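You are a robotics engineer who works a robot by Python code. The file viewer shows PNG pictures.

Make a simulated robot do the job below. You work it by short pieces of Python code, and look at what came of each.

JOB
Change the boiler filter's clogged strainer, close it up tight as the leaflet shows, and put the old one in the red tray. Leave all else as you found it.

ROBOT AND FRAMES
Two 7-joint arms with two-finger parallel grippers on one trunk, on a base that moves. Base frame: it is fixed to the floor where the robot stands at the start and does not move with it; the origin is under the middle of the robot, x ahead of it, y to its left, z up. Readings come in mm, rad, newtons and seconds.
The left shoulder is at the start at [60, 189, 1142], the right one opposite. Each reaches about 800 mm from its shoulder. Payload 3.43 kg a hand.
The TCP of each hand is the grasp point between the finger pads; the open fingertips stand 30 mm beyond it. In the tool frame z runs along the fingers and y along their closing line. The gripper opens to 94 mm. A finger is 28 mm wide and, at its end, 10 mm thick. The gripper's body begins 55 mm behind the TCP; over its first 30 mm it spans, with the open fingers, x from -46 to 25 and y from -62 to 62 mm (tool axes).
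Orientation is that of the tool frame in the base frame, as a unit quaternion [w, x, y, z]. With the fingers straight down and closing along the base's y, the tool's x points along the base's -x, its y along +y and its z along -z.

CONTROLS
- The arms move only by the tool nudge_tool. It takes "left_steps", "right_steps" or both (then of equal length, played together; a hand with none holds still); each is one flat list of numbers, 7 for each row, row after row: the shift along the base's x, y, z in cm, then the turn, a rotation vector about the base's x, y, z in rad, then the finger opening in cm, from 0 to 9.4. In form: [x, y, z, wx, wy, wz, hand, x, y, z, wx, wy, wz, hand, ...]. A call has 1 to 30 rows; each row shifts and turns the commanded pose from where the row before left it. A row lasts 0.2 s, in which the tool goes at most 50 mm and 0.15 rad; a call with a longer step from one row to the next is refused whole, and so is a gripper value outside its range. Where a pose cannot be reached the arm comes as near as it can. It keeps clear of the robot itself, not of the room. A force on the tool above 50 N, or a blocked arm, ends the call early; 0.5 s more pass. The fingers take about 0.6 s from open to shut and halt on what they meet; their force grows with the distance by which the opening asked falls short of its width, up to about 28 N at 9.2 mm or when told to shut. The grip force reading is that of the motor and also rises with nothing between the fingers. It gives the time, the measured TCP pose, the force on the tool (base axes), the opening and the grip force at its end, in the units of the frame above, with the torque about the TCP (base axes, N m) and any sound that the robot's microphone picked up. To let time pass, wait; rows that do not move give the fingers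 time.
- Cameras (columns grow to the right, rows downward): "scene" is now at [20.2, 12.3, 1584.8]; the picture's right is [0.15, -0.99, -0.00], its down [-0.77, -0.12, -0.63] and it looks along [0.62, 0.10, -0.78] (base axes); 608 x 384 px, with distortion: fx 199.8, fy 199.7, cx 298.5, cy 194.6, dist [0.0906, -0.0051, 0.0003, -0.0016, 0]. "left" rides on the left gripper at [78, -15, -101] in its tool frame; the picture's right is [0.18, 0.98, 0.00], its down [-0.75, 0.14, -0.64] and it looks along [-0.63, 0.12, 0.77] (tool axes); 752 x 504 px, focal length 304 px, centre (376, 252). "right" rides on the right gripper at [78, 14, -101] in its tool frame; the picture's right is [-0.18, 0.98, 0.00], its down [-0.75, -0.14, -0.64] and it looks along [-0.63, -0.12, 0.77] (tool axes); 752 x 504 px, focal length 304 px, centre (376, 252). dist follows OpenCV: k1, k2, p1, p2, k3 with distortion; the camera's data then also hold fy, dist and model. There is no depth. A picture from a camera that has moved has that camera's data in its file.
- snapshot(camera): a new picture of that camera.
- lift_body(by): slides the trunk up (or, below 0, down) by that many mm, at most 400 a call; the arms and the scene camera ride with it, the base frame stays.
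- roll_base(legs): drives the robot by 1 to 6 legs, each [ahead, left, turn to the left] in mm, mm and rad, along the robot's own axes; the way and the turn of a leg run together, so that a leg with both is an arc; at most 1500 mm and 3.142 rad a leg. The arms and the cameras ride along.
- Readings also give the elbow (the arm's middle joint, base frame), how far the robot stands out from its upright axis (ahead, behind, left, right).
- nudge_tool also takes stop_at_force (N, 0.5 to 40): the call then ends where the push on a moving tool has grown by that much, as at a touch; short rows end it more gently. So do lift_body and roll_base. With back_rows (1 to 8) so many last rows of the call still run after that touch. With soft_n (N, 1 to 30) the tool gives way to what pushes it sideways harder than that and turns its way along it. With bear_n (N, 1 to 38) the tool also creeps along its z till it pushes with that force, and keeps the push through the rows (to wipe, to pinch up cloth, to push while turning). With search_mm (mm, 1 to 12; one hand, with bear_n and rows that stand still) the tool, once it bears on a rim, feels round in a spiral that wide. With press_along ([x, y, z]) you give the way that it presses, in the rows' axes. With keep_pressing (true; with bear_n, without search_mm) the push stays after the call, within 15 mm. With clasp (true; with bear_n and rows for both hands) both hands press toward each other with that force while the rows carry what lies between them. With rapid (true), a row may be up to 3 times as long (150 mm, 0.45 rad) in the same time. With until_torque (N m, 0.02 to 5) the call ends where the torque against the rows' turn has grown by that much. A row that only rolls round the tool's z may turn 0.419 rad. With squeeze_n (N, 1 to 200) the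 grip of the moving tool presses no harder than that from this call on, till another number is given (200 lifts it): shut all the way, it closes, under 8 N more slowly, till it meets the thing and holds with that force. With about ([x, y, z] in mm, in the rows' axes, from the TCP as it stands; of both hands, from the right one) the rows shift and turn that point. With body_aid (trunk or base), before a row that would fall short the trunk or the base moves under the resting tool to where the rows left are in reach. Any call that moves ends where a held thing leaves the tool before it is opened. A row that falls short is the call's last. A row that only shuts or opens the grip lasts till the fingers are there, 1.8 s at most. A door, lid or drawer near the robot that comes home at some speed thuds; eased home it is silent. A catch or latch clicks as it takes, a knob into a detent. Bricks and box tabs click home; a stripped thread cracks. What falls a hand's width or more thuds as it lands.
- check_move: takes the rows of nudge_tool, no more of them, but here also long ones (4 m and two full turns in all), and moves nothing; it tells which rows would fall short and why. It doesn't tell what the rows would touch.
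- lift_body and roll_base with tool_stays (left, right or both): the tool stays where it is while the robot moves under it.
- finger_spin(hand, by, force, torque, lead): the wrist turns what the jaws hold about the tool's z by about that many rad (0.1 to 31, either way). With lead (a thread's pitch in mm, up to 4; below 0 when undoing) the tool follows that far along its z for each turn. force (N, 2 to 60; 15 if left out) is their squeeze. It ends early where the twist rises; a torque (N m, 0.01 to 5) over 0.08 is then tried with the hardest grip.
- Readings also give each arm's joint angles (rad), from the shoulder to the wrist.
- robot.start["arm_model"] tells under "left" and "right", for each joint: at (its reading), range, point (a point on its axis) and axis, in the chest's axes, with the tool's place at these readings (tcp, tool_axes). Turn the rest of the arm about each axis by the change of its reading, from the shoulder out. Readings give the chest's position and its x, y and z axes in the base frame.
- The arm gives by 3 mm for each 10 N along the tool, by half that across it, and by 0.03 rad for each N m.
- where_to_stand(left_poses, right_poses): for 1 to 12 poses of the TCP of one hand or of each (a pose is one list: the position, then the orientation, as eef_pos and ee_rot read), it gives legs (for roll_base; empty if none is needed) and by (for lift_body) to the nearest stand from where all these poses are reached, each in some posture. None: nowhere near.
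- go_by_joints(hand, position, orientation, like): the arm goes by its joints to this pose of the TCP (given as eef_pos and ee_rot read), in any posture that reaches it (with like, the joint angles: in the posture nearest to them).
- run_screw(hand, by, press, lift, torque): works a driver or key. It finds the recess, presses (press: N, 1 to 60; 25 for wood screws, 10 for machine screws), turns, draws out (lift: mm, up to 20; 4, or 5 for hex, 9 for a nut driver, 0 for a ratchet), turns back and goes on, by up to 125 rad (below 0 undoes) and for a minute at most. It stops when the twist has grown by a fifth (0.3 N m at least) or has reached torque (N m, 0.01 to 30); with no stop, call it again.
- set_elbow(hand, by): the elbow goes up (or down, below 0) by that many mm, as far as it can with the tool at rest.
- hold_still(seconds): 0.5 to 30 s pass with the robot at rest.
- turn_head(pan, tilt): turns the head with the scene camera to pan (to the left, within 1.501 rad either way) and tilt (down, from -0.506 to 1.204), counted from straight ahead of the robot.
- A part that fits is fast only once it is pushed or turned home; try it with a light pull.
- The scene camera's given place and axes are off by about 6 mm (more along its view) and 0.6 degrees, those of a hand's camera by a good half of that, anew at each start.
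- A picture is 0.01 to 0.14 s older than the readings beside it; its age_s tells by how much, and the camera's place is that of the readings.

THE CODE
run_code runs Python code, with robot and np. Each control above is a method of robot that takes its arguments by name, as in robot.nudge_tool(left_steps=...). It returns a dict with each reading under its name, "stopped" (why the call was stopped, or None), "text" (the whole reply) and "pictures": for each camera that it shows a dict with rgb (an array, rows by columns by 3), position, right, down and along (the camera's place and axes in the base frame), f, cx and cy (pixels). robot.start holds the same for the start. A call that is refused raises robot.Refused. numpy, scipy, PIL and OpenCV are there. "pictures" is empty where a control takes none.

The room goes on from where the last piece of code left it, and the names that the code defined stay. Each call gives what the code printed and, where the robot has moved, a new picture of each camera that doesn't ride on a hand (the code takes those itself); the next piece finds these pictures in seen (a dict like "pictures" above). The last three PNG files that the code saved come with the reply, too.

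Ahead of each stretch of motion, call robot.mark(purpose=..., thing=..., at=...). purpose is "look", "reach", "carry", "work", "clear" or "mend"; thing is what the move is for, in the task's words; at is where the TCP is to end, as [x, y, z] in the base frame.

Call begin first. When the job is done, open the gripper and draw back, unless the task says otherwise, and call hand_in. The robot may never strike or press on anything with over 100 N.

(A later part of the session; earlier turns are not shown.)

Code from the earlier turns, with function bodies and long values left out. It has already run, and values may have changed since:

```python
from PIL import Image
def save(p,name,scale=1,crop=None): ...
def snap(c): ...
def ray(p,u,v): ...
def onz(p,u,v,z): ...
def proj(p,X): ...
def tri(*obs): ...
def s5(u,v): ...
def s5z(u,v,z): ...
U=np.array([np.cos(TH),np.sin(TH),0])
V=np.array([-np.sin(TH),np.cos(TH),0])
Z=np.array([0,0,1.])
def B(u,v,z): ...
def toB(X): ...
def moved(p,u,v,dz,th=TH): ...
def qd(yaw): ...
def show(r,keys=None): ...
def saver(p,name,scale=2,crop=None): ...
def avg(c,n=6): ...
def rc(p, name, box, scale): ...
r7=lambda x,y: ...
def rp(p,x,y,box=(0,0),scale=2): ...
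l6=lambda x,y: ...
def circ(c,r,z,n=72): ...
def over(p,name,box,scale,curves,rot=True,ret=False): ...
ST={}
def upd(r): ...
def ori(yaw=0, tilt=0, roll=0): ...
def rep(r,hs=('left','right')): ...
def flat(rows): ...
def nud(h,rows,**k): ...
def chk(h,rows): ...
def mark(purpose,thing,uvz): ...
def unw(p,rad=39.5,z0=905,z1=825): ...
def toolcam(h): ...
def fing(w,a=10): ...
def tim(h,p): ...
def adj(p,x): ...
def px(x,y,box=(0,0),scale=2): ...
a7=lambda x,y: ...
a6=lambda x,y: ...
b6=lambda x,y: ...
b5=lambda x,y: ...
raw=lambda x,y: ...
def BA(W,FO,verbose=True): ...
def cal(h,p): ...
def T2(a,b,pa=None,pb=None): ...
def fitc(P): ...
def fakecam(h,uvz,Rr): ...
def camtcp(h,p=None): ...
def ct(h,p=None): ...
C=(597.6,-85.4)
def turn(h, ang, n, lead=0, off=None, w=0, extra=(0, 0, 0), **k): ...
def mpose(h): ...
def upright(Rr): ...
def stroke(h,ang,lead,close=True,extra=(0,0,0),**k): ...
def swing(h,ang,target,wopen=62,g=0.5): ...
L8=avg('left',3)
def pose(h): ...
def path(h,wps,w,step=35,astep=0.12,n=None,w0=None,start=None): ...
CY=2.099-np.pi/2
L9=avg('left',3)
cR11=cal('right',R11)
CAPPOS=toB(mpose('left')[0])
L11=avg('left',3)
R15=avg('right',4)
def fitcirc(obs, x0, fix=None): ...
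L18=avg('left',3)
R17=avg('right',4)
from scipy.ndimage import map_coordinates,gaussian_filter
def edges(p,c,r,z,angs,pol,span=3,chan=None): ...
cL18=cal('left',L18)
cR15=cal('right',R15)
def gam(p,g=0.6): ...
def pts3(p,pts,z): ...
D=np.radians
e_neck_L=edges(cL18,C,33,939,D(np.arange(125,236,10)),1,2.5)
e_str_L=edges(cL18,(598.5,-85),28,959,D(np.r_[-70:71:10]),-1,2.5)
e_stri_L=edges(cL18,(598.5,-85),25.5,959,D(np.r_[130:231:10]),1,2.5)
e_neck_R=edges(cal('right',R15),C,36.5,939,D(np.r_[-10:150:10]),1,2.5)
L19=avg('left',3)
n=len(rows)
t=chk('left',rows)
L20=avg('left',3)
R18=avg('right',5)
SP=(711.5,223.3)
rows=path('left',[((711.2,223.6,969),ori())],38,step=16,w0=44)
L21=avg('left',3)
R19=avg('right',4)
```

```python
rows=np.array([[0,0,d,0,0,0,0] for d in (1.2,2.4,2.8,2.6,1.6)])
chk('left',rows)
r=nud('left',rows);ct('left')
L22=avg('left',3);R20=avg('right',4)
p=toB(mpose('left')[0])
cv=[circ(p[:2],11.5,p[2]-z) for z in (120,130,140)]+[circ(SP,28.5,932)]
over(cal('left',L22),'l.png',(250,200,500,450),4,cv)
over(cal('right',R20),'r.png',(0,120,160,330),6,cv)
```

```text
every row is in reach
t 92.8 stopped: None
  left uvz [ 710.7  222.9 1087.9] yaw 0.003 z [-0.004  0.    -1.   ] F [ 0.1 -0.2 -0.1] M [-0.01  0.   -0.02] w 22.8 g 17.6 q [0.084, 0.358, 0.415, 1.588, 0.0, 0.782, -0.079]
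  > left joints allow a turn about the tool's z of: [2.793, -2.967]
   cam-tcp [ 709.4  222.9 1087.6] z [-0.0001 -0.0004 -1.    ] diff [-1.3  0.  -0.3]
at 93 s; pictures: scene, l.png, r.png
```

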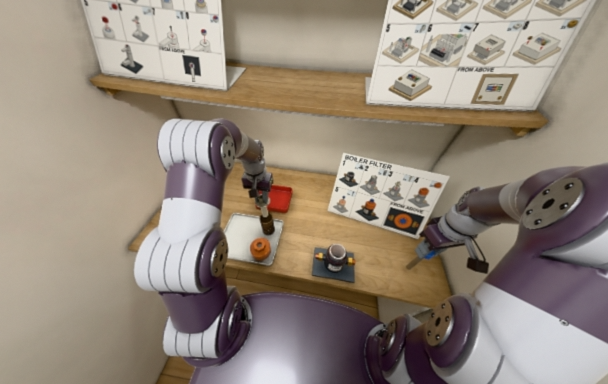

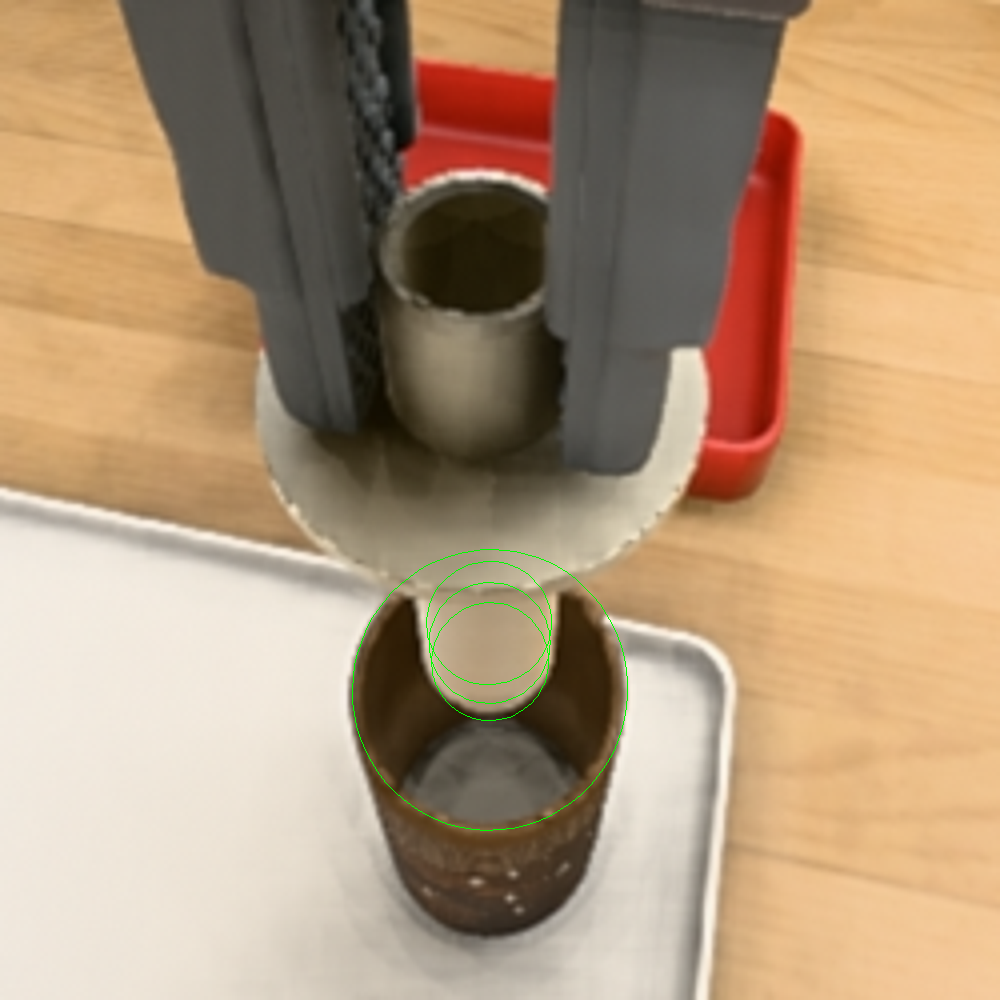

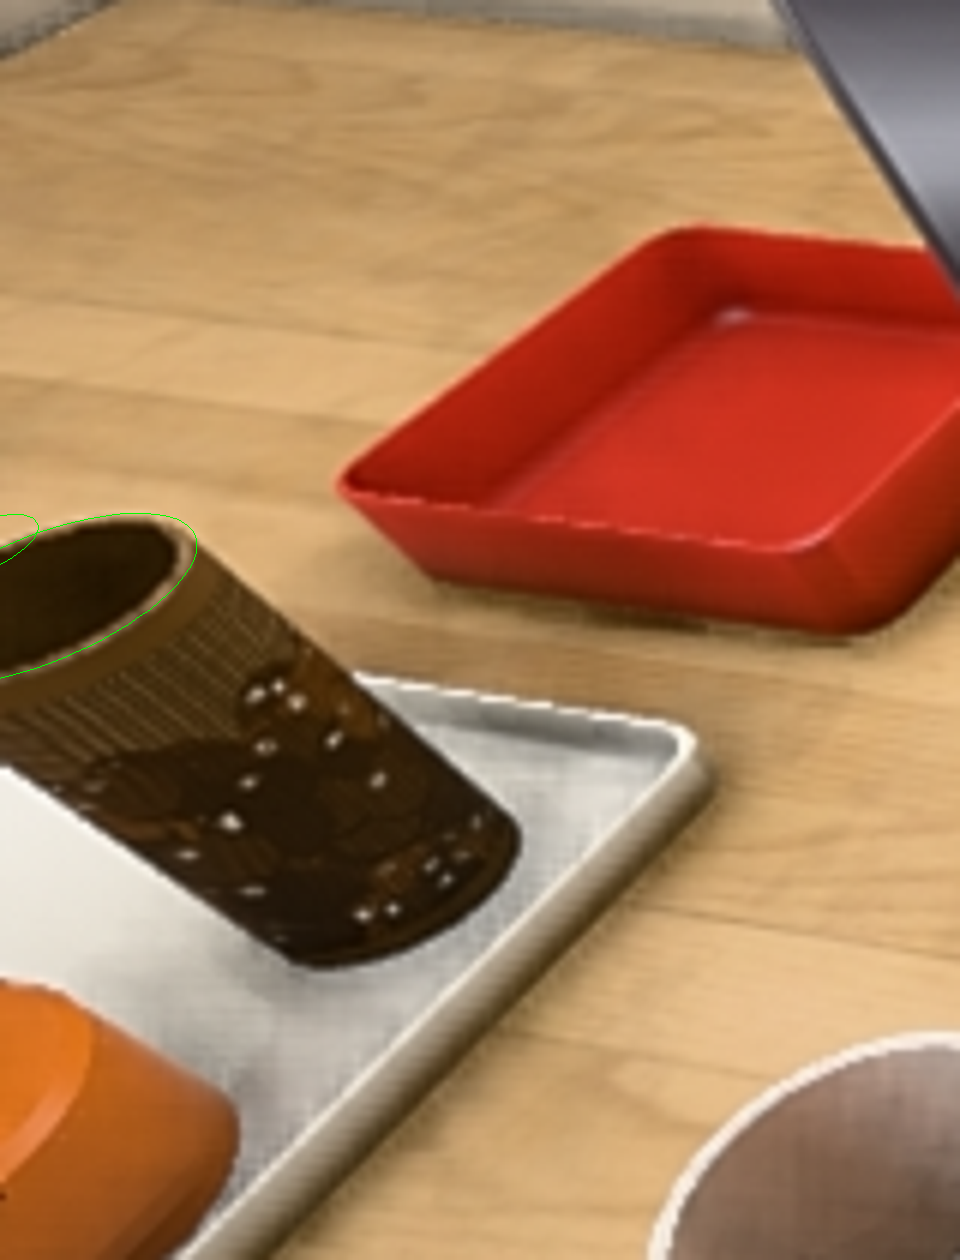

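```python
mark('carry','sleeve',(597,-85,996))
rows=path('left',[((690,170,1106),ori()),((615,-35,1114),ori()),((598,-83,1108),ori()),((596.8,-84.5,1085),ori()),((596.8,-84.5,1010),ori())],0,step=30)
print(((np.cumsum(rows[:,:3],0)*10+mpose('left')[0])@np.array([U,V,Z]).T).round())
t=chk('left',rows)
if 'every row' in t:
    r=nud('left',rows);ct('left')
L23=avg('left',4);R21=avg('right',4)
p=toB(mpose('left')[0])
cv=[circ(C,36.5,939),circ(C,28,959),circ(C,29,p[2]-33.4)]
over(gam(cal('left',L23)),'l.png',(285,230,460,410),7,cv)
over(gam(cal('right',R21)),'r.png',(70,250,230,390),8,cv)
```

```text
[[ 705.  209. 1094.]
 [ 695.  184. 1103.]
 [ 686.  158. 1107.]
 [ 676.  132. 1109.]
 [ 666.  105. 1110.]
 [ 656.   78. 1112.]
 [ 646.   51. 1113.]
 [ 636.   24. 1113.]
 [ 627.   -3. 1114.]
 [ 617.  -29. 1114.]
 [ 606.  -61. 1113.]
 [ 598.  -83. 1108.]
 [ 597.  -85. 1080.]
 [ 597.  -85. 1051.]
 [ 597.  -85. 1023.]
 [ 597.  -85. 1010.]]
every row is in reach
t 96.5 stopped: None
  left uvz [ 598.   -85.2 1012.6] yaw -0.001 z [ 0.004 -0.004 -1.   ] F [ 0.7 -0.4 -0.2] M [-0.01  0.04 -0.05] w 22.8 g 17.6 q [-0.75, 0.459, 0.517, 1.59, 0.003, 0.569, 0.749]
  > left joints allow a turn about the tool's z of: [3.665, -2.269]
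   cam-tcp [ 596.4  -84.2 1013.1] z [ 0.0046 -0.0065 -1.    ] diff [-1.6  1.   0.5]
at 96 s; pictures: scene, l.png, r.png
```

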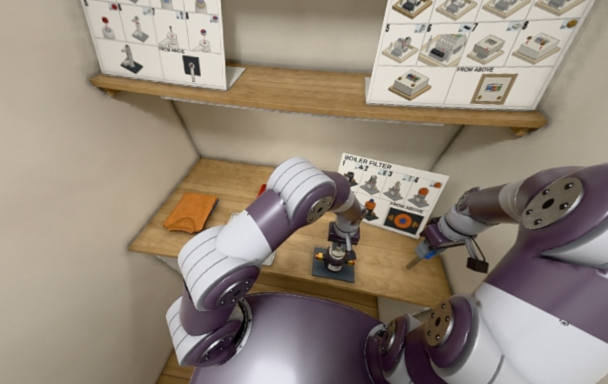

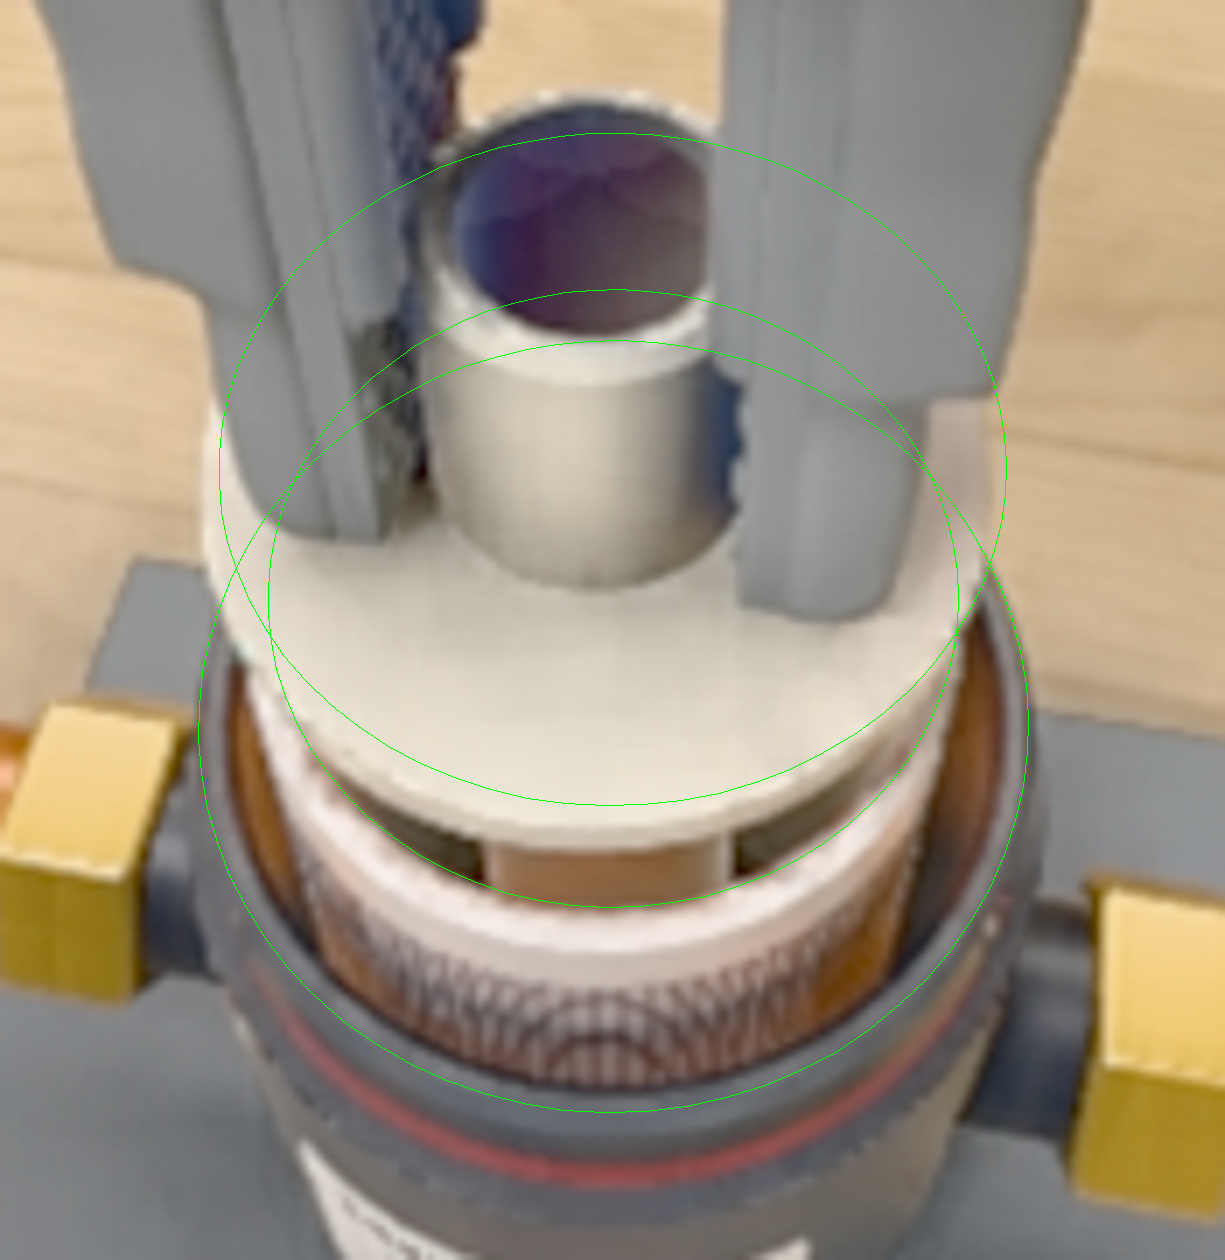

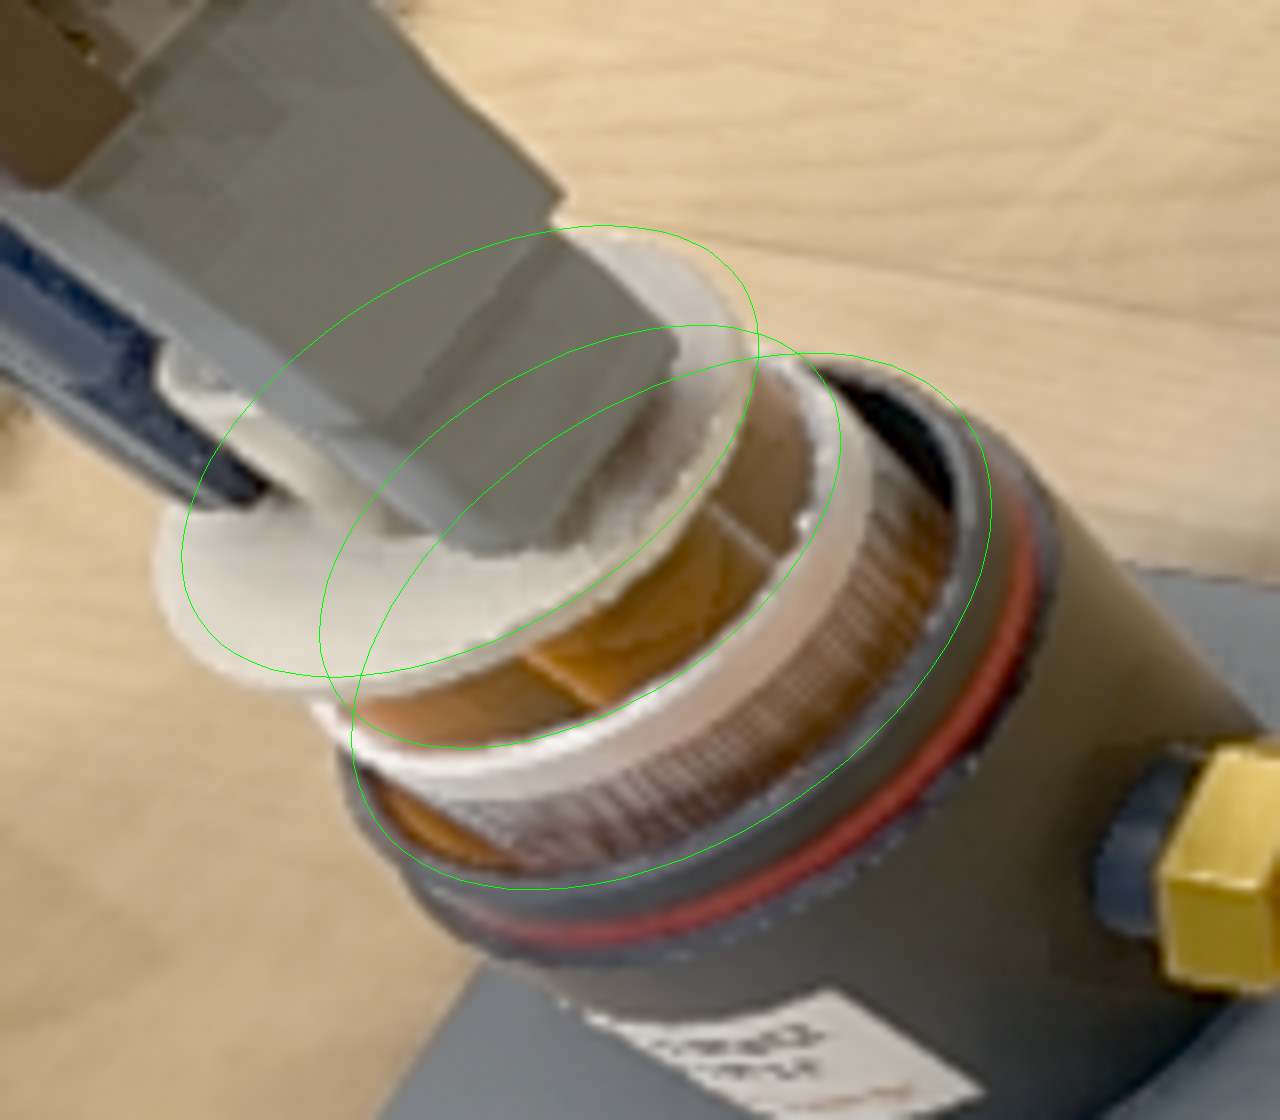

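```python
cL23=cal('left',L23);cR21=cal('right',R21)
l7=lambda L_: [px(x,y,(285,230),7) for x,y in L_]
r8=lambda L_: [px(x,y,(70,250),8) for x,y in L_]
neckL=l7([(200,720),(1027,720),(612,1134),(300,1003),(930,1000),(450,1103),(780,1102)])
zf=p[2]-33.4
flL=l7([(203,480),(992,480),(598,823),(300,710),(900,700),(450,800),(750,797)])
stL=l7([(603,951),(300,822),(905,815),(450,922),(760,920)])
print('L neck',fitcirc([(cL23,neckL)],(*C,939,36.5),{2:939}))
print('L flange',fitcirc([(cL23,flL)],(*C,zf,29),{2:zf}))
print('L str',fitcirc([(cL23,stL)],(*C,958,28.5),{2:958,3:28.5}))
for nm,(P_,c_) in {'R15':(cR15,None),'R18':(cal('right',R18),None)}.items():
    e=edges(P_,C,36.5,939,D(np.r_[-25:10:5]),1,2.5)
# right view: strainer top from R18 (whole rim seen), neck from the same picture
cR18=cal('right',R18)
eo=edges(cR18,(596,-85.5),28.5,958,D(np.r_[0:170:10]),-1,2.5,chan=lambda g:g[...,2])
ei=edges(cR18,(596,-85.5),25.5,958,D(np.r_[0:360:15]),1,2.5,chan=lambda g:g[...,2])
print('R18 str outer',fitcirc([(cR18,eo)],(*C,958,28.5),{2:958}),'inner',fitcirc([(cR18,ei)],(*C,958,25.5),{2:958}))
print('cam shift R15->R18',toB(R18['position']-R15['position']).round(1),'R21',toB(R21['position']-R15['position']).round(1))
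o=Image.new('RGB',(1920,1040))
o.paste(over(gam(cR15),'',(100,280,220,380),8,[circ((596,-86.3),36.7,939),circ((596,-86.3),33.3,939)],ret=True),(0,0))
o.paste(over(gam(cR18),'',(100,280,220,380),8,[circ((596,-86.3),36.7,939),circ((596,-86.3),28.5,958),circ((596,-86.3),25.5,958)],ret=True),(960,0));o.save('r.png')
```

```text
L neck (array([595.8, -85.8, 939. ,  36.3]), np.float64(0.15))
L flange (array([596.1, -84.5, 979.4,  28.9]), np.float64(0.05))
L str (array([594.8, -85. , 958. ,  28.5]), np.float64(0.71))
R18 str outer (array([596. , -85. , 958. ,  28.9]), np.float64(0.21)) inner (array([595.6, -85.6, 958. ,  25.9]), np.float64(0.23))
cam shift R15->R18 [-1.2  0.3  0.8] R21 [-0.7 -0.4  0.8]
at 96 s; pictures: r.png
```

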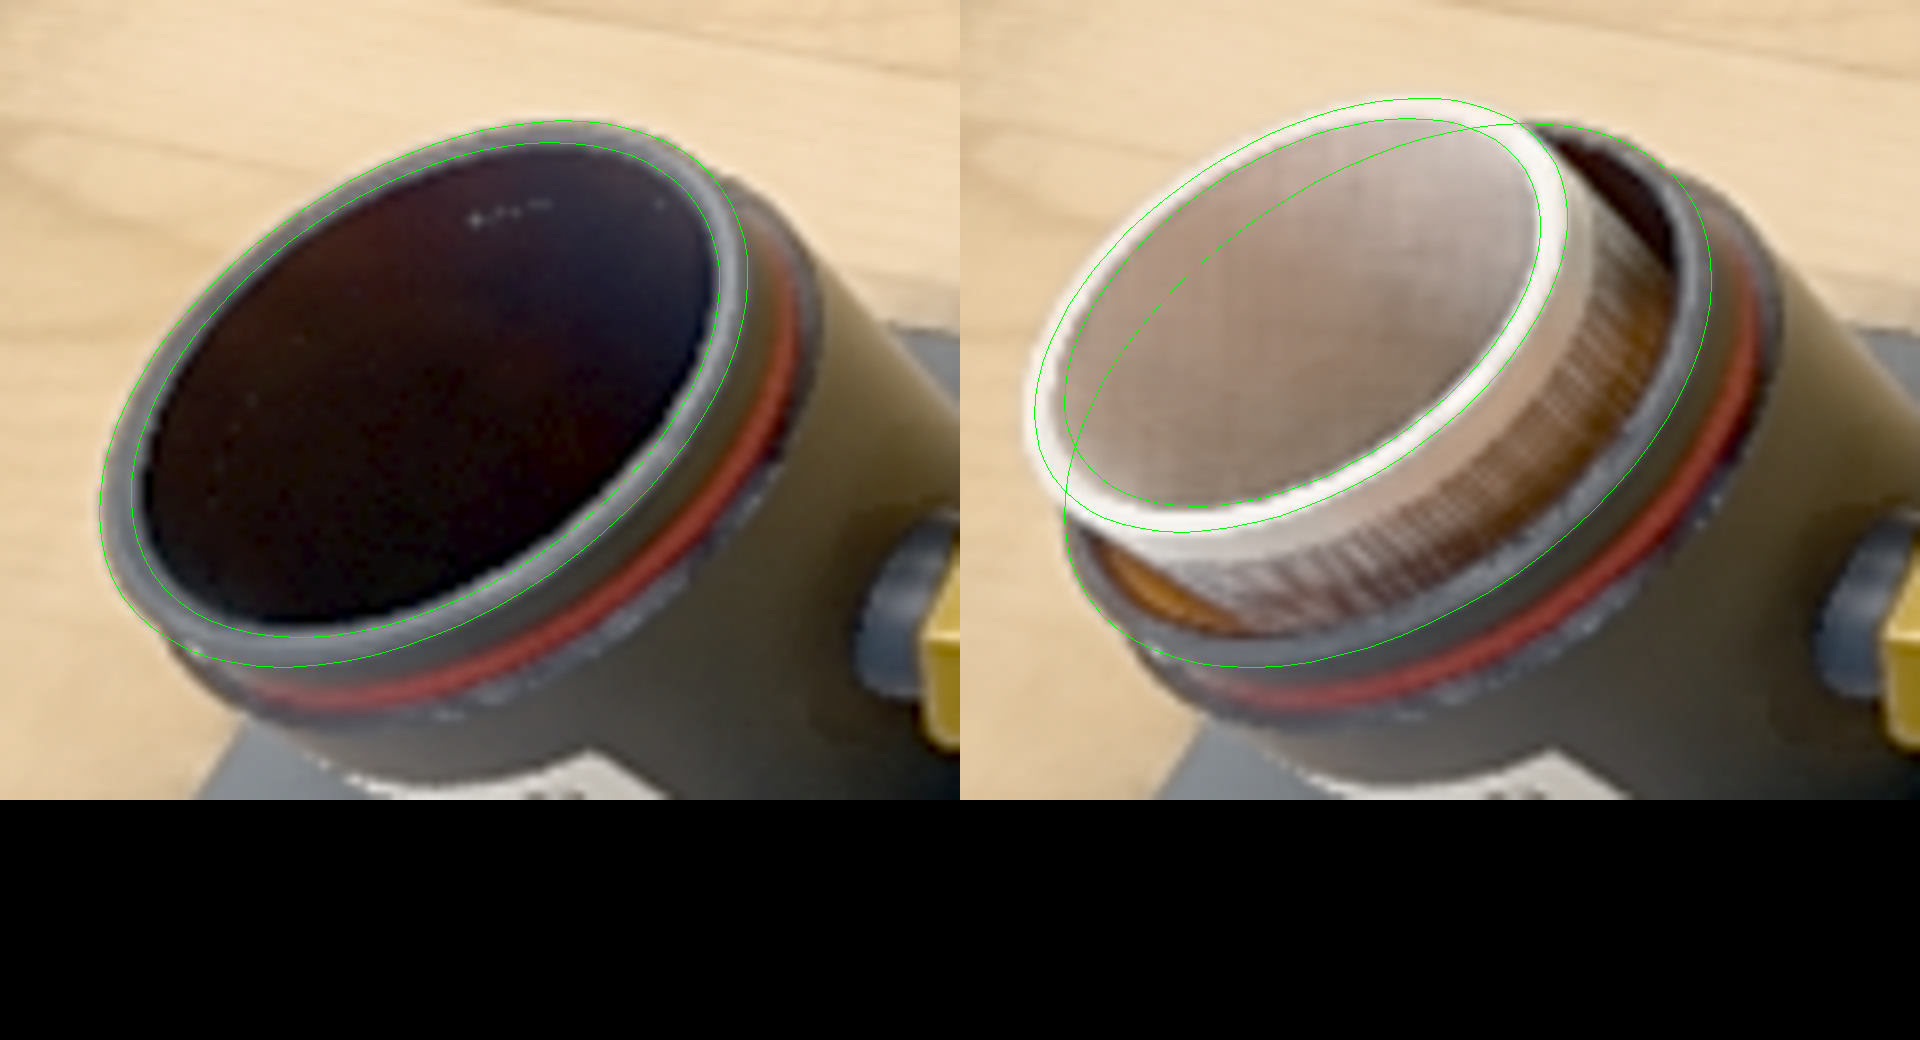

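```python
d=B(-0.3,-1.0,0)/10
r=nud('left',[[d[0],d[1],-0.4,0,0,0,0]]+[[0,0,-0.3,0,0,0,0]]*6,stop_at_force=4);ct('left')
L24=avg('left',4);R22=avg('right',4)
C2=(596,-85.9)
cv=[circ(C2,36.5,939),circ(C2,29,962)]
over(gam(cal('left',L24)),'l.png',(285,230,460,410),7,cv)
o=Image.new('RGB',(1920,1040))
o.paste(over(gam(cR11),'',(95,260,215,390),8,cv,ret=True),(0,0))
o.paste(over(gam(cal('right',R22)),'',(95,260,215,390),8,cv,ret=True),(960,0));o.save('r.png')
```

```text
t 98.5 stopped: stopped in row 7 (left hand): the force on the tool changed by as much as was asked; the commanded pose now lies on the row's line, as far along as the tool got
  left uvz [597.3 -86.5 994.7] yaw -0.001 z [ 0.004 -0.004 -1.   ] F [-0.5  0.6 -0.2] M [-0.02  0.    0.  ] w 22.8 g 17.9 q [-0.752, 0.497, 0.532, 1.571, 0.003, 0.532, 0.75]
  > left joints allow a turn about the tool's z of: [3.665, -2.094]
  > stopped in row 7 (left hand): the force on the tool changed by as much as was asked; the commanded pose now lies on the row's line, as far along as the tool got
   cam-tcp [598.2 -84.9 995.1] z [ 0.003  -0.0034 -1.    ] diff [0.9 1.6 0.4]
at 98 s; pictures: scene, l.png, r.png
```

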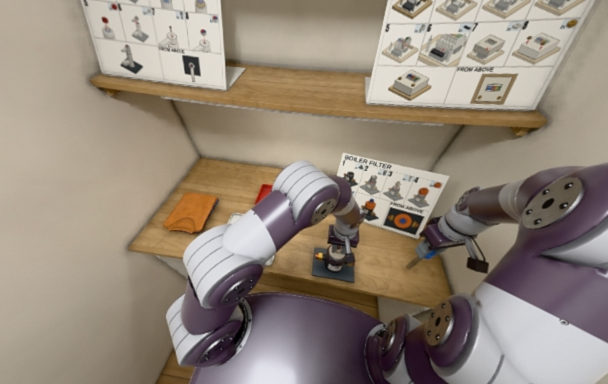

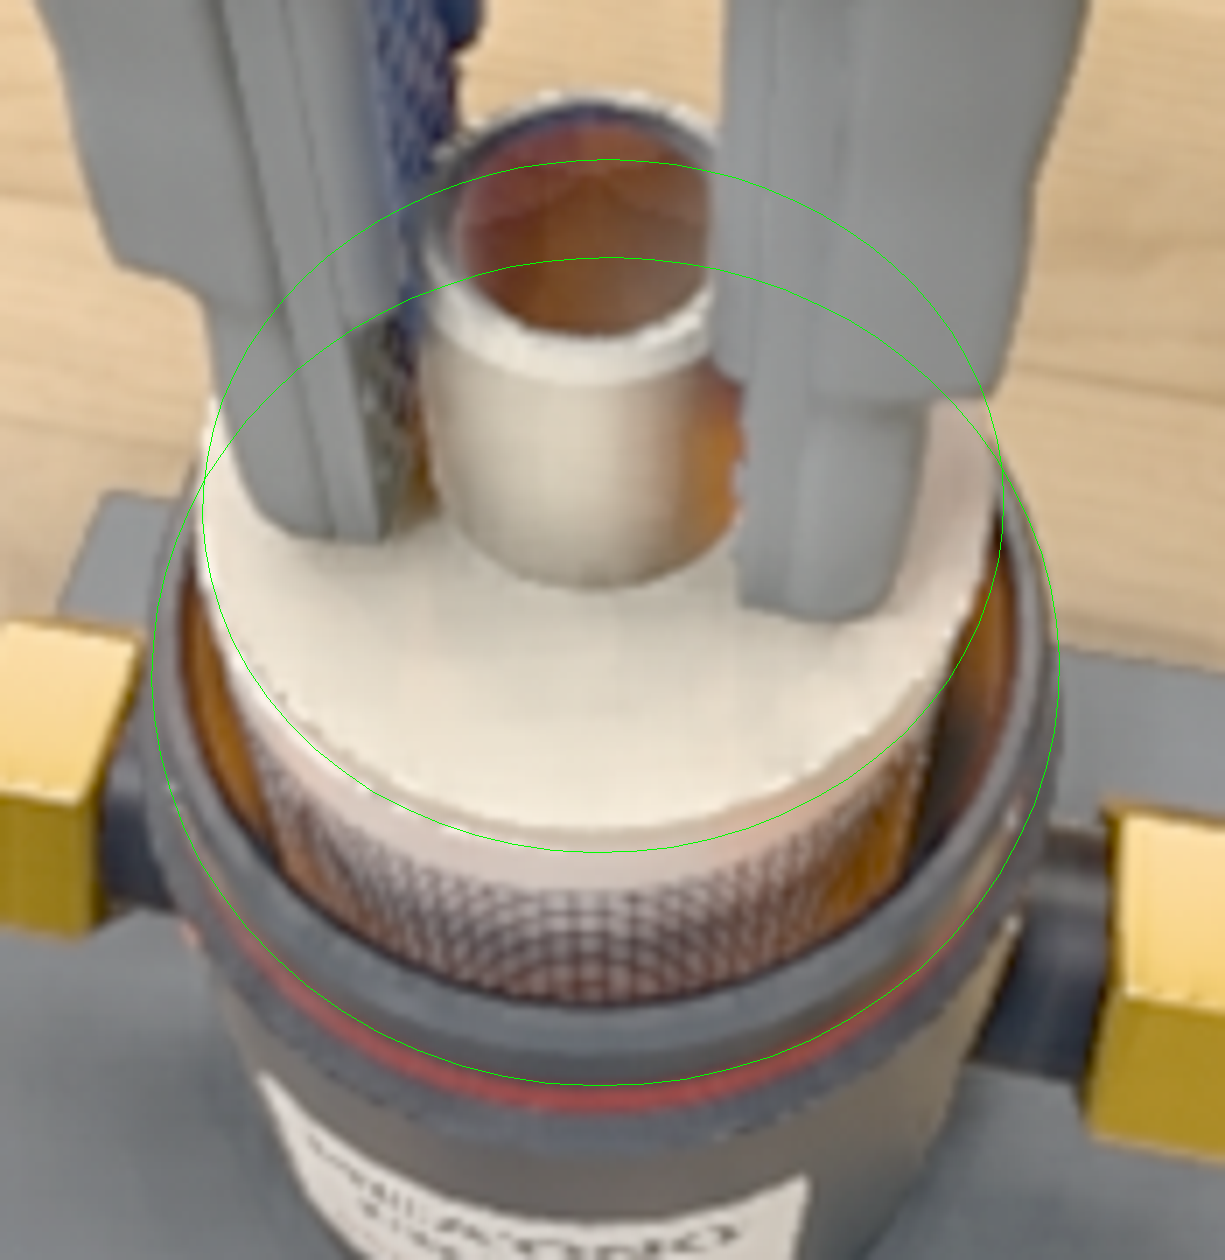

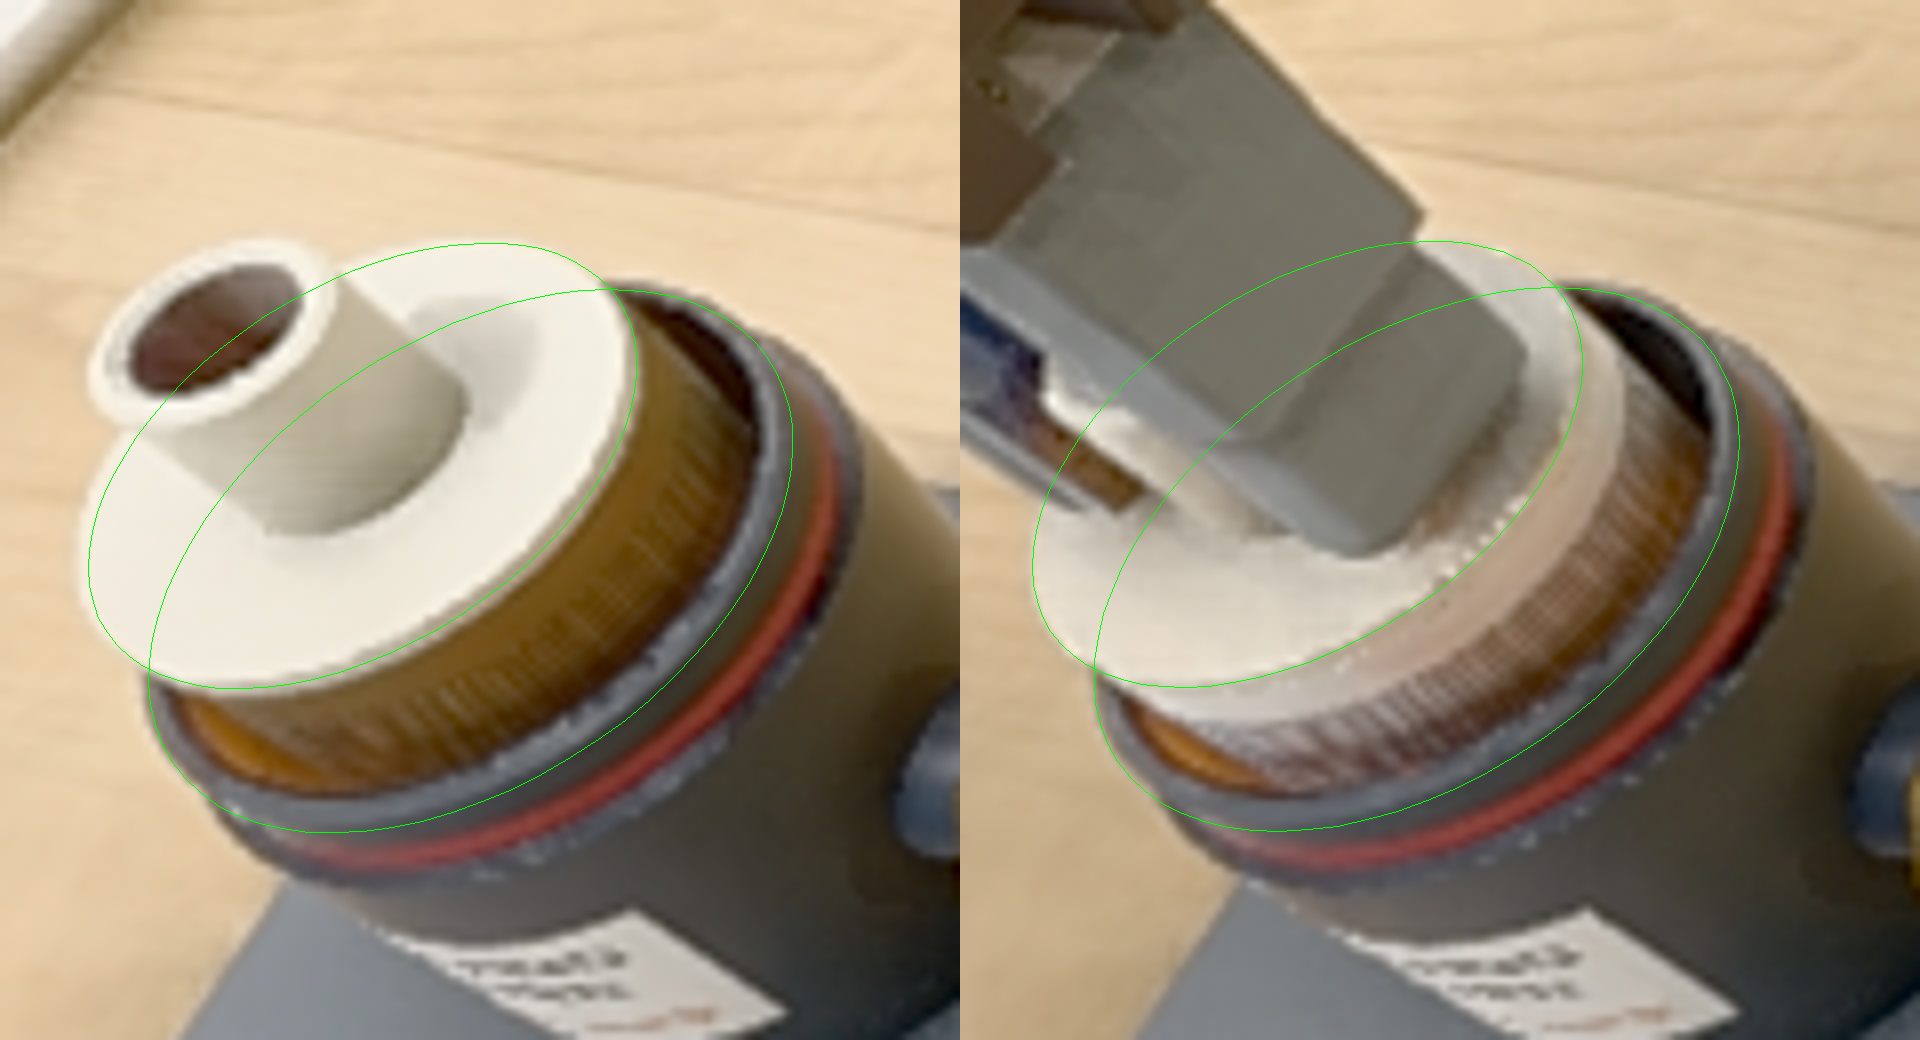

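```python
mark('clear','sleeve',(597,-85,1030))
r=nud('left',[[0,0,0,0,0,0,4.0]],squeeze_n=200)
mark('reach','orange cap',tuple(CAPPOS))
rows=path('left',[((597.5,-84,1026),ori()),((600,-20,1036),ori(0.1)),((606,200,985),ori(0.48)),((607.1,230.8,935),ori(CY)),((607.1,230.8,902),ori(CY))],66,step=32)
n=len(rows);rows[:,6]=np.interp(np.arange(n),[0,5],[4.0,6.6])
print(((np.cumsum(rows[:,:3],0)*10+mpose('left')[0])@np.array([U,V,Z]).T).round())
t=chk('left',rows)
if 'every row' in t:
    r=nud('left',rows);ct('left')
L25=avg('left',3);R23=avg('right',5)
o=Image.new('RGB',(2000,1000))
o.paste(over(cal('left',L9),'',(250,200,500,450),4,[],ret=True),(0,0))
o.paste(over(cal('left',L25),'',(250,200,500,450),4,[],ret=True),(1000,0));o.save('l.png')
o=Image.new('RGB',(1920,1040))
o.paste(over(gam(cR11),'',(95,260,215,390),8,cv,ret=True),(0,0))
o.paste(over(gam(cal('right',R23)),'',(95,260,215,390),8,cv,ret=True),(960,0));o.save('r.png')
```

```text
t 99.6 stopped: None
  left uvz [598.6 -84.9 995.1] yaw -0.001 z [ 0.002 -0.002 -1.   ] F [ 1.4 -0.6 -0.4] M [-0.02  0.03  0.02] w 40.2 g 0.0 q [-0.75, 0.499, 0.532, 1.571, 0.003, 0.534, 0.747]
  > left joints allow a turn about the tool's z of: [3.665, -2.269]
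[[ 598.  -84. 1017.]
 [ 597.  -75. 1031.]
 [ 599.  -37. 1035.]
 [ 601.   -3. 1036.]
 [ 602.   31. 1033.]
 [ 602.   65. 1029.]
 [ 603.   99. 1022.]
 [ 604.  132. 1014.]
 [ 605.  162. 1004.]
 [ 606.  188.  992.]
 [ 606.  210.  977.]
 [ 607.  228.  948.]
 [ 607.  231.  917.]
 [ 607.  231.  902.]]
every row is in reach
t 102.9 stopped: None
  left uvz [605.9 231.4 904.2] yaw 0.525 z [-0.001 -0.004 -1.   ] F [ 0.4 -0.1 -0.2] M [-0.05  0.01  0.03] w 66.0 g 0.0 q [0.136, 0.499, 0.787, 1.744, 0.019, 0.112, 0.372]
  > left joints allow a turn about the tool's z of: [6.109, -2.618]
   cam-tcp [605.6 230.1 904.1] z [-0.0013 -0.0016 -1.    ] diff [-0.3 -1.2 -0.1]
at 103 s; pictures: scene, l.png, r.png
```

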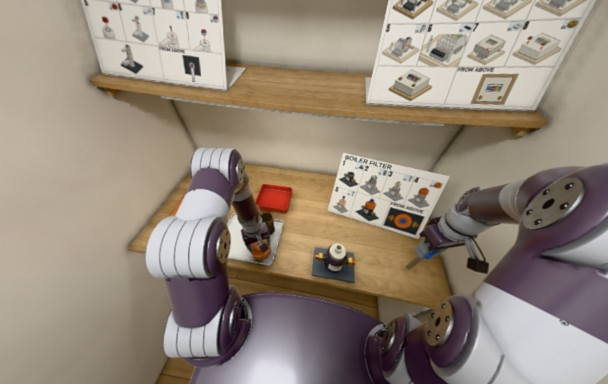

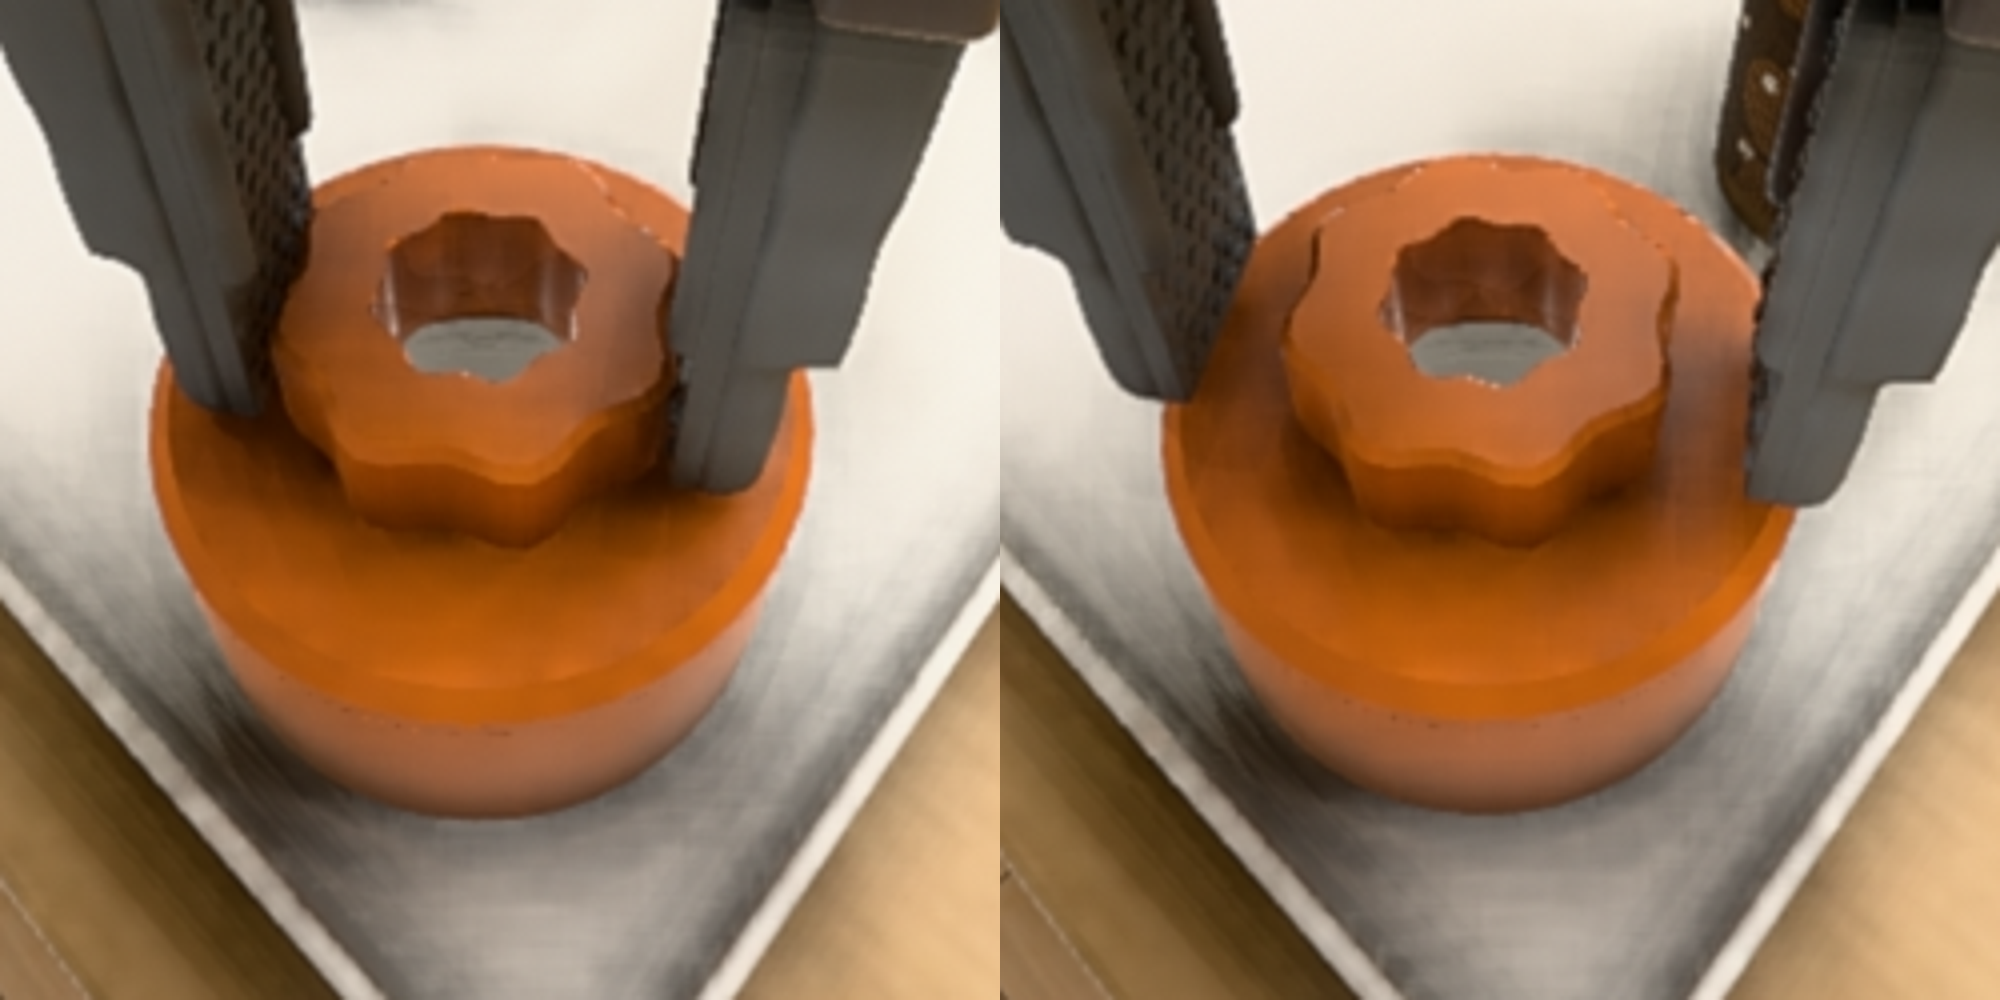

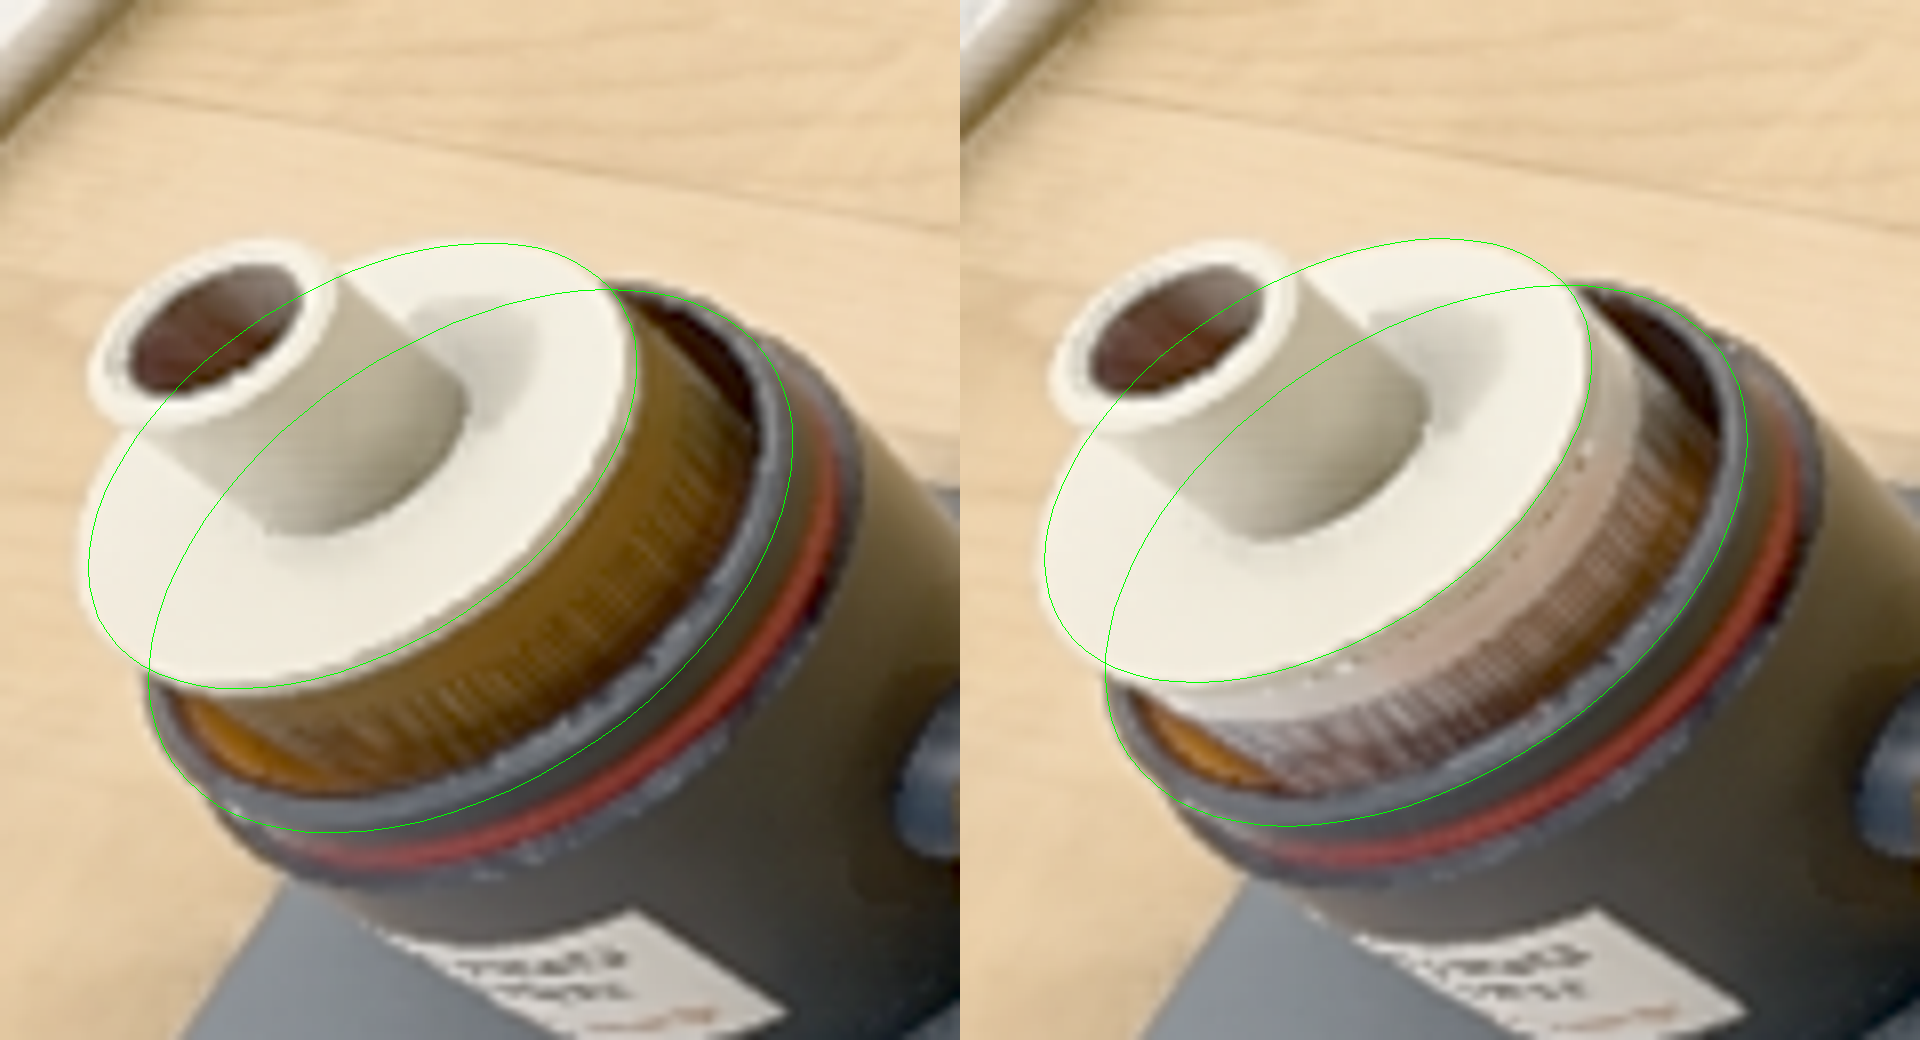

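```python
r=nud('left',[[*(B(1.2,0.5,-2.8)/10),0,0,0,5.8],[0,0,0,0,0,0,0]],squeeze_n=200);ct('left')
mark('carry','orange cap',(597.3,-85,1012))
rows=path('left',[((606,228,950),ori(CY+0.1)),((602,130,1045),ori(1.15)),((598,-50,1088),ori(1.95)),((597.3,-85,1074),ori(2.099))],0,astep=0.135)
print(((np.cumsum(rows[:,:3],0)*10+mpose('left')[0])@np.array([U,V,Z]).T).round())
t=chk('left',rows)
if 'every row' in t and ST['left_grasp_force']>20:
    r=nud('left',rows);ct('left')
L26=avg('left',3);R24=avg('right',4)
o=Image.new('RGB',(2000,1120))
o.paste(over(cal('left',L8),'',(250,200,500,480),4,[],ret=True),(0,0))
o.paste(over(cal('left',L26),'',(250,200,500,480),4,[],ret=True),(1000,0));o.save('l.png')
p=toB(mpose('left')[0])
over(cal('right',R24),'r.png',(0,200,240,400),6,[circ(C2,36.5,939),circ(C2,42.5,p[2]-79.5)])
```

```text
t 104.2 stopped: None
  left uvz [608.3 229.5 900.7] yaw 0.525 z [-0.002 -0.002 -1.   ] F [-0.   0.9  2.1] M [-0.07 -0.04 -0.01] w 48.3 g 28.0 q [0.138, 0.515, 0.785, 1.73, 0.012, 0.112, 0.377]
  > left joints allow a turn about the tool's z of: [6.109, -2.618]
   cam-tcp [608.2 233.  900.6] z [-0.0009  0.0004 -1.    ] diff [-0.1  3.4 -0.1]
[[ 607.  231.  920.]
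 [ 606.  228.  952.]
 [ 605.  215.  980.]
 [ 604.  190. 1006.]
 [ 603.  160. 1029.]
 [ 602.  131. 1044.]
 [ 601.  105. 1055.]
 [ 601.   77. 1065.]
 [ 600.   48. 1074.]
 [ 599.   18. 1081.]
 [ 599.  -12. 1086.]
 [ 598.  -41. 1088.]
 [ 598.  -71. 1081.]
 [ 597.  -85. 1074.]]
every row is in reach
t 107.5 stopped: None
  left uvz [ 597.2  -87.1 1073. ] yaw 2.095 z [-0.004  0.005 -1.   ] F [ 0.6 -0.2 -0.6] M [-0.02  0.03 -0.04] w 48.3 g 27.7 q [-0.756, 0.361, 0.443, 1.607, 0.0, 0.735, 2.854]
  > left joints allow a turn about the tool's z of: [5.76, 0.0]
   cam-tcp [ 595.9  -84.6 1072.6] z [-0.0061  0.0063 -1.    ] diff [-1.4  2.5 -0.4]
at 107 s; pictures: scene, l.png, r.png
```

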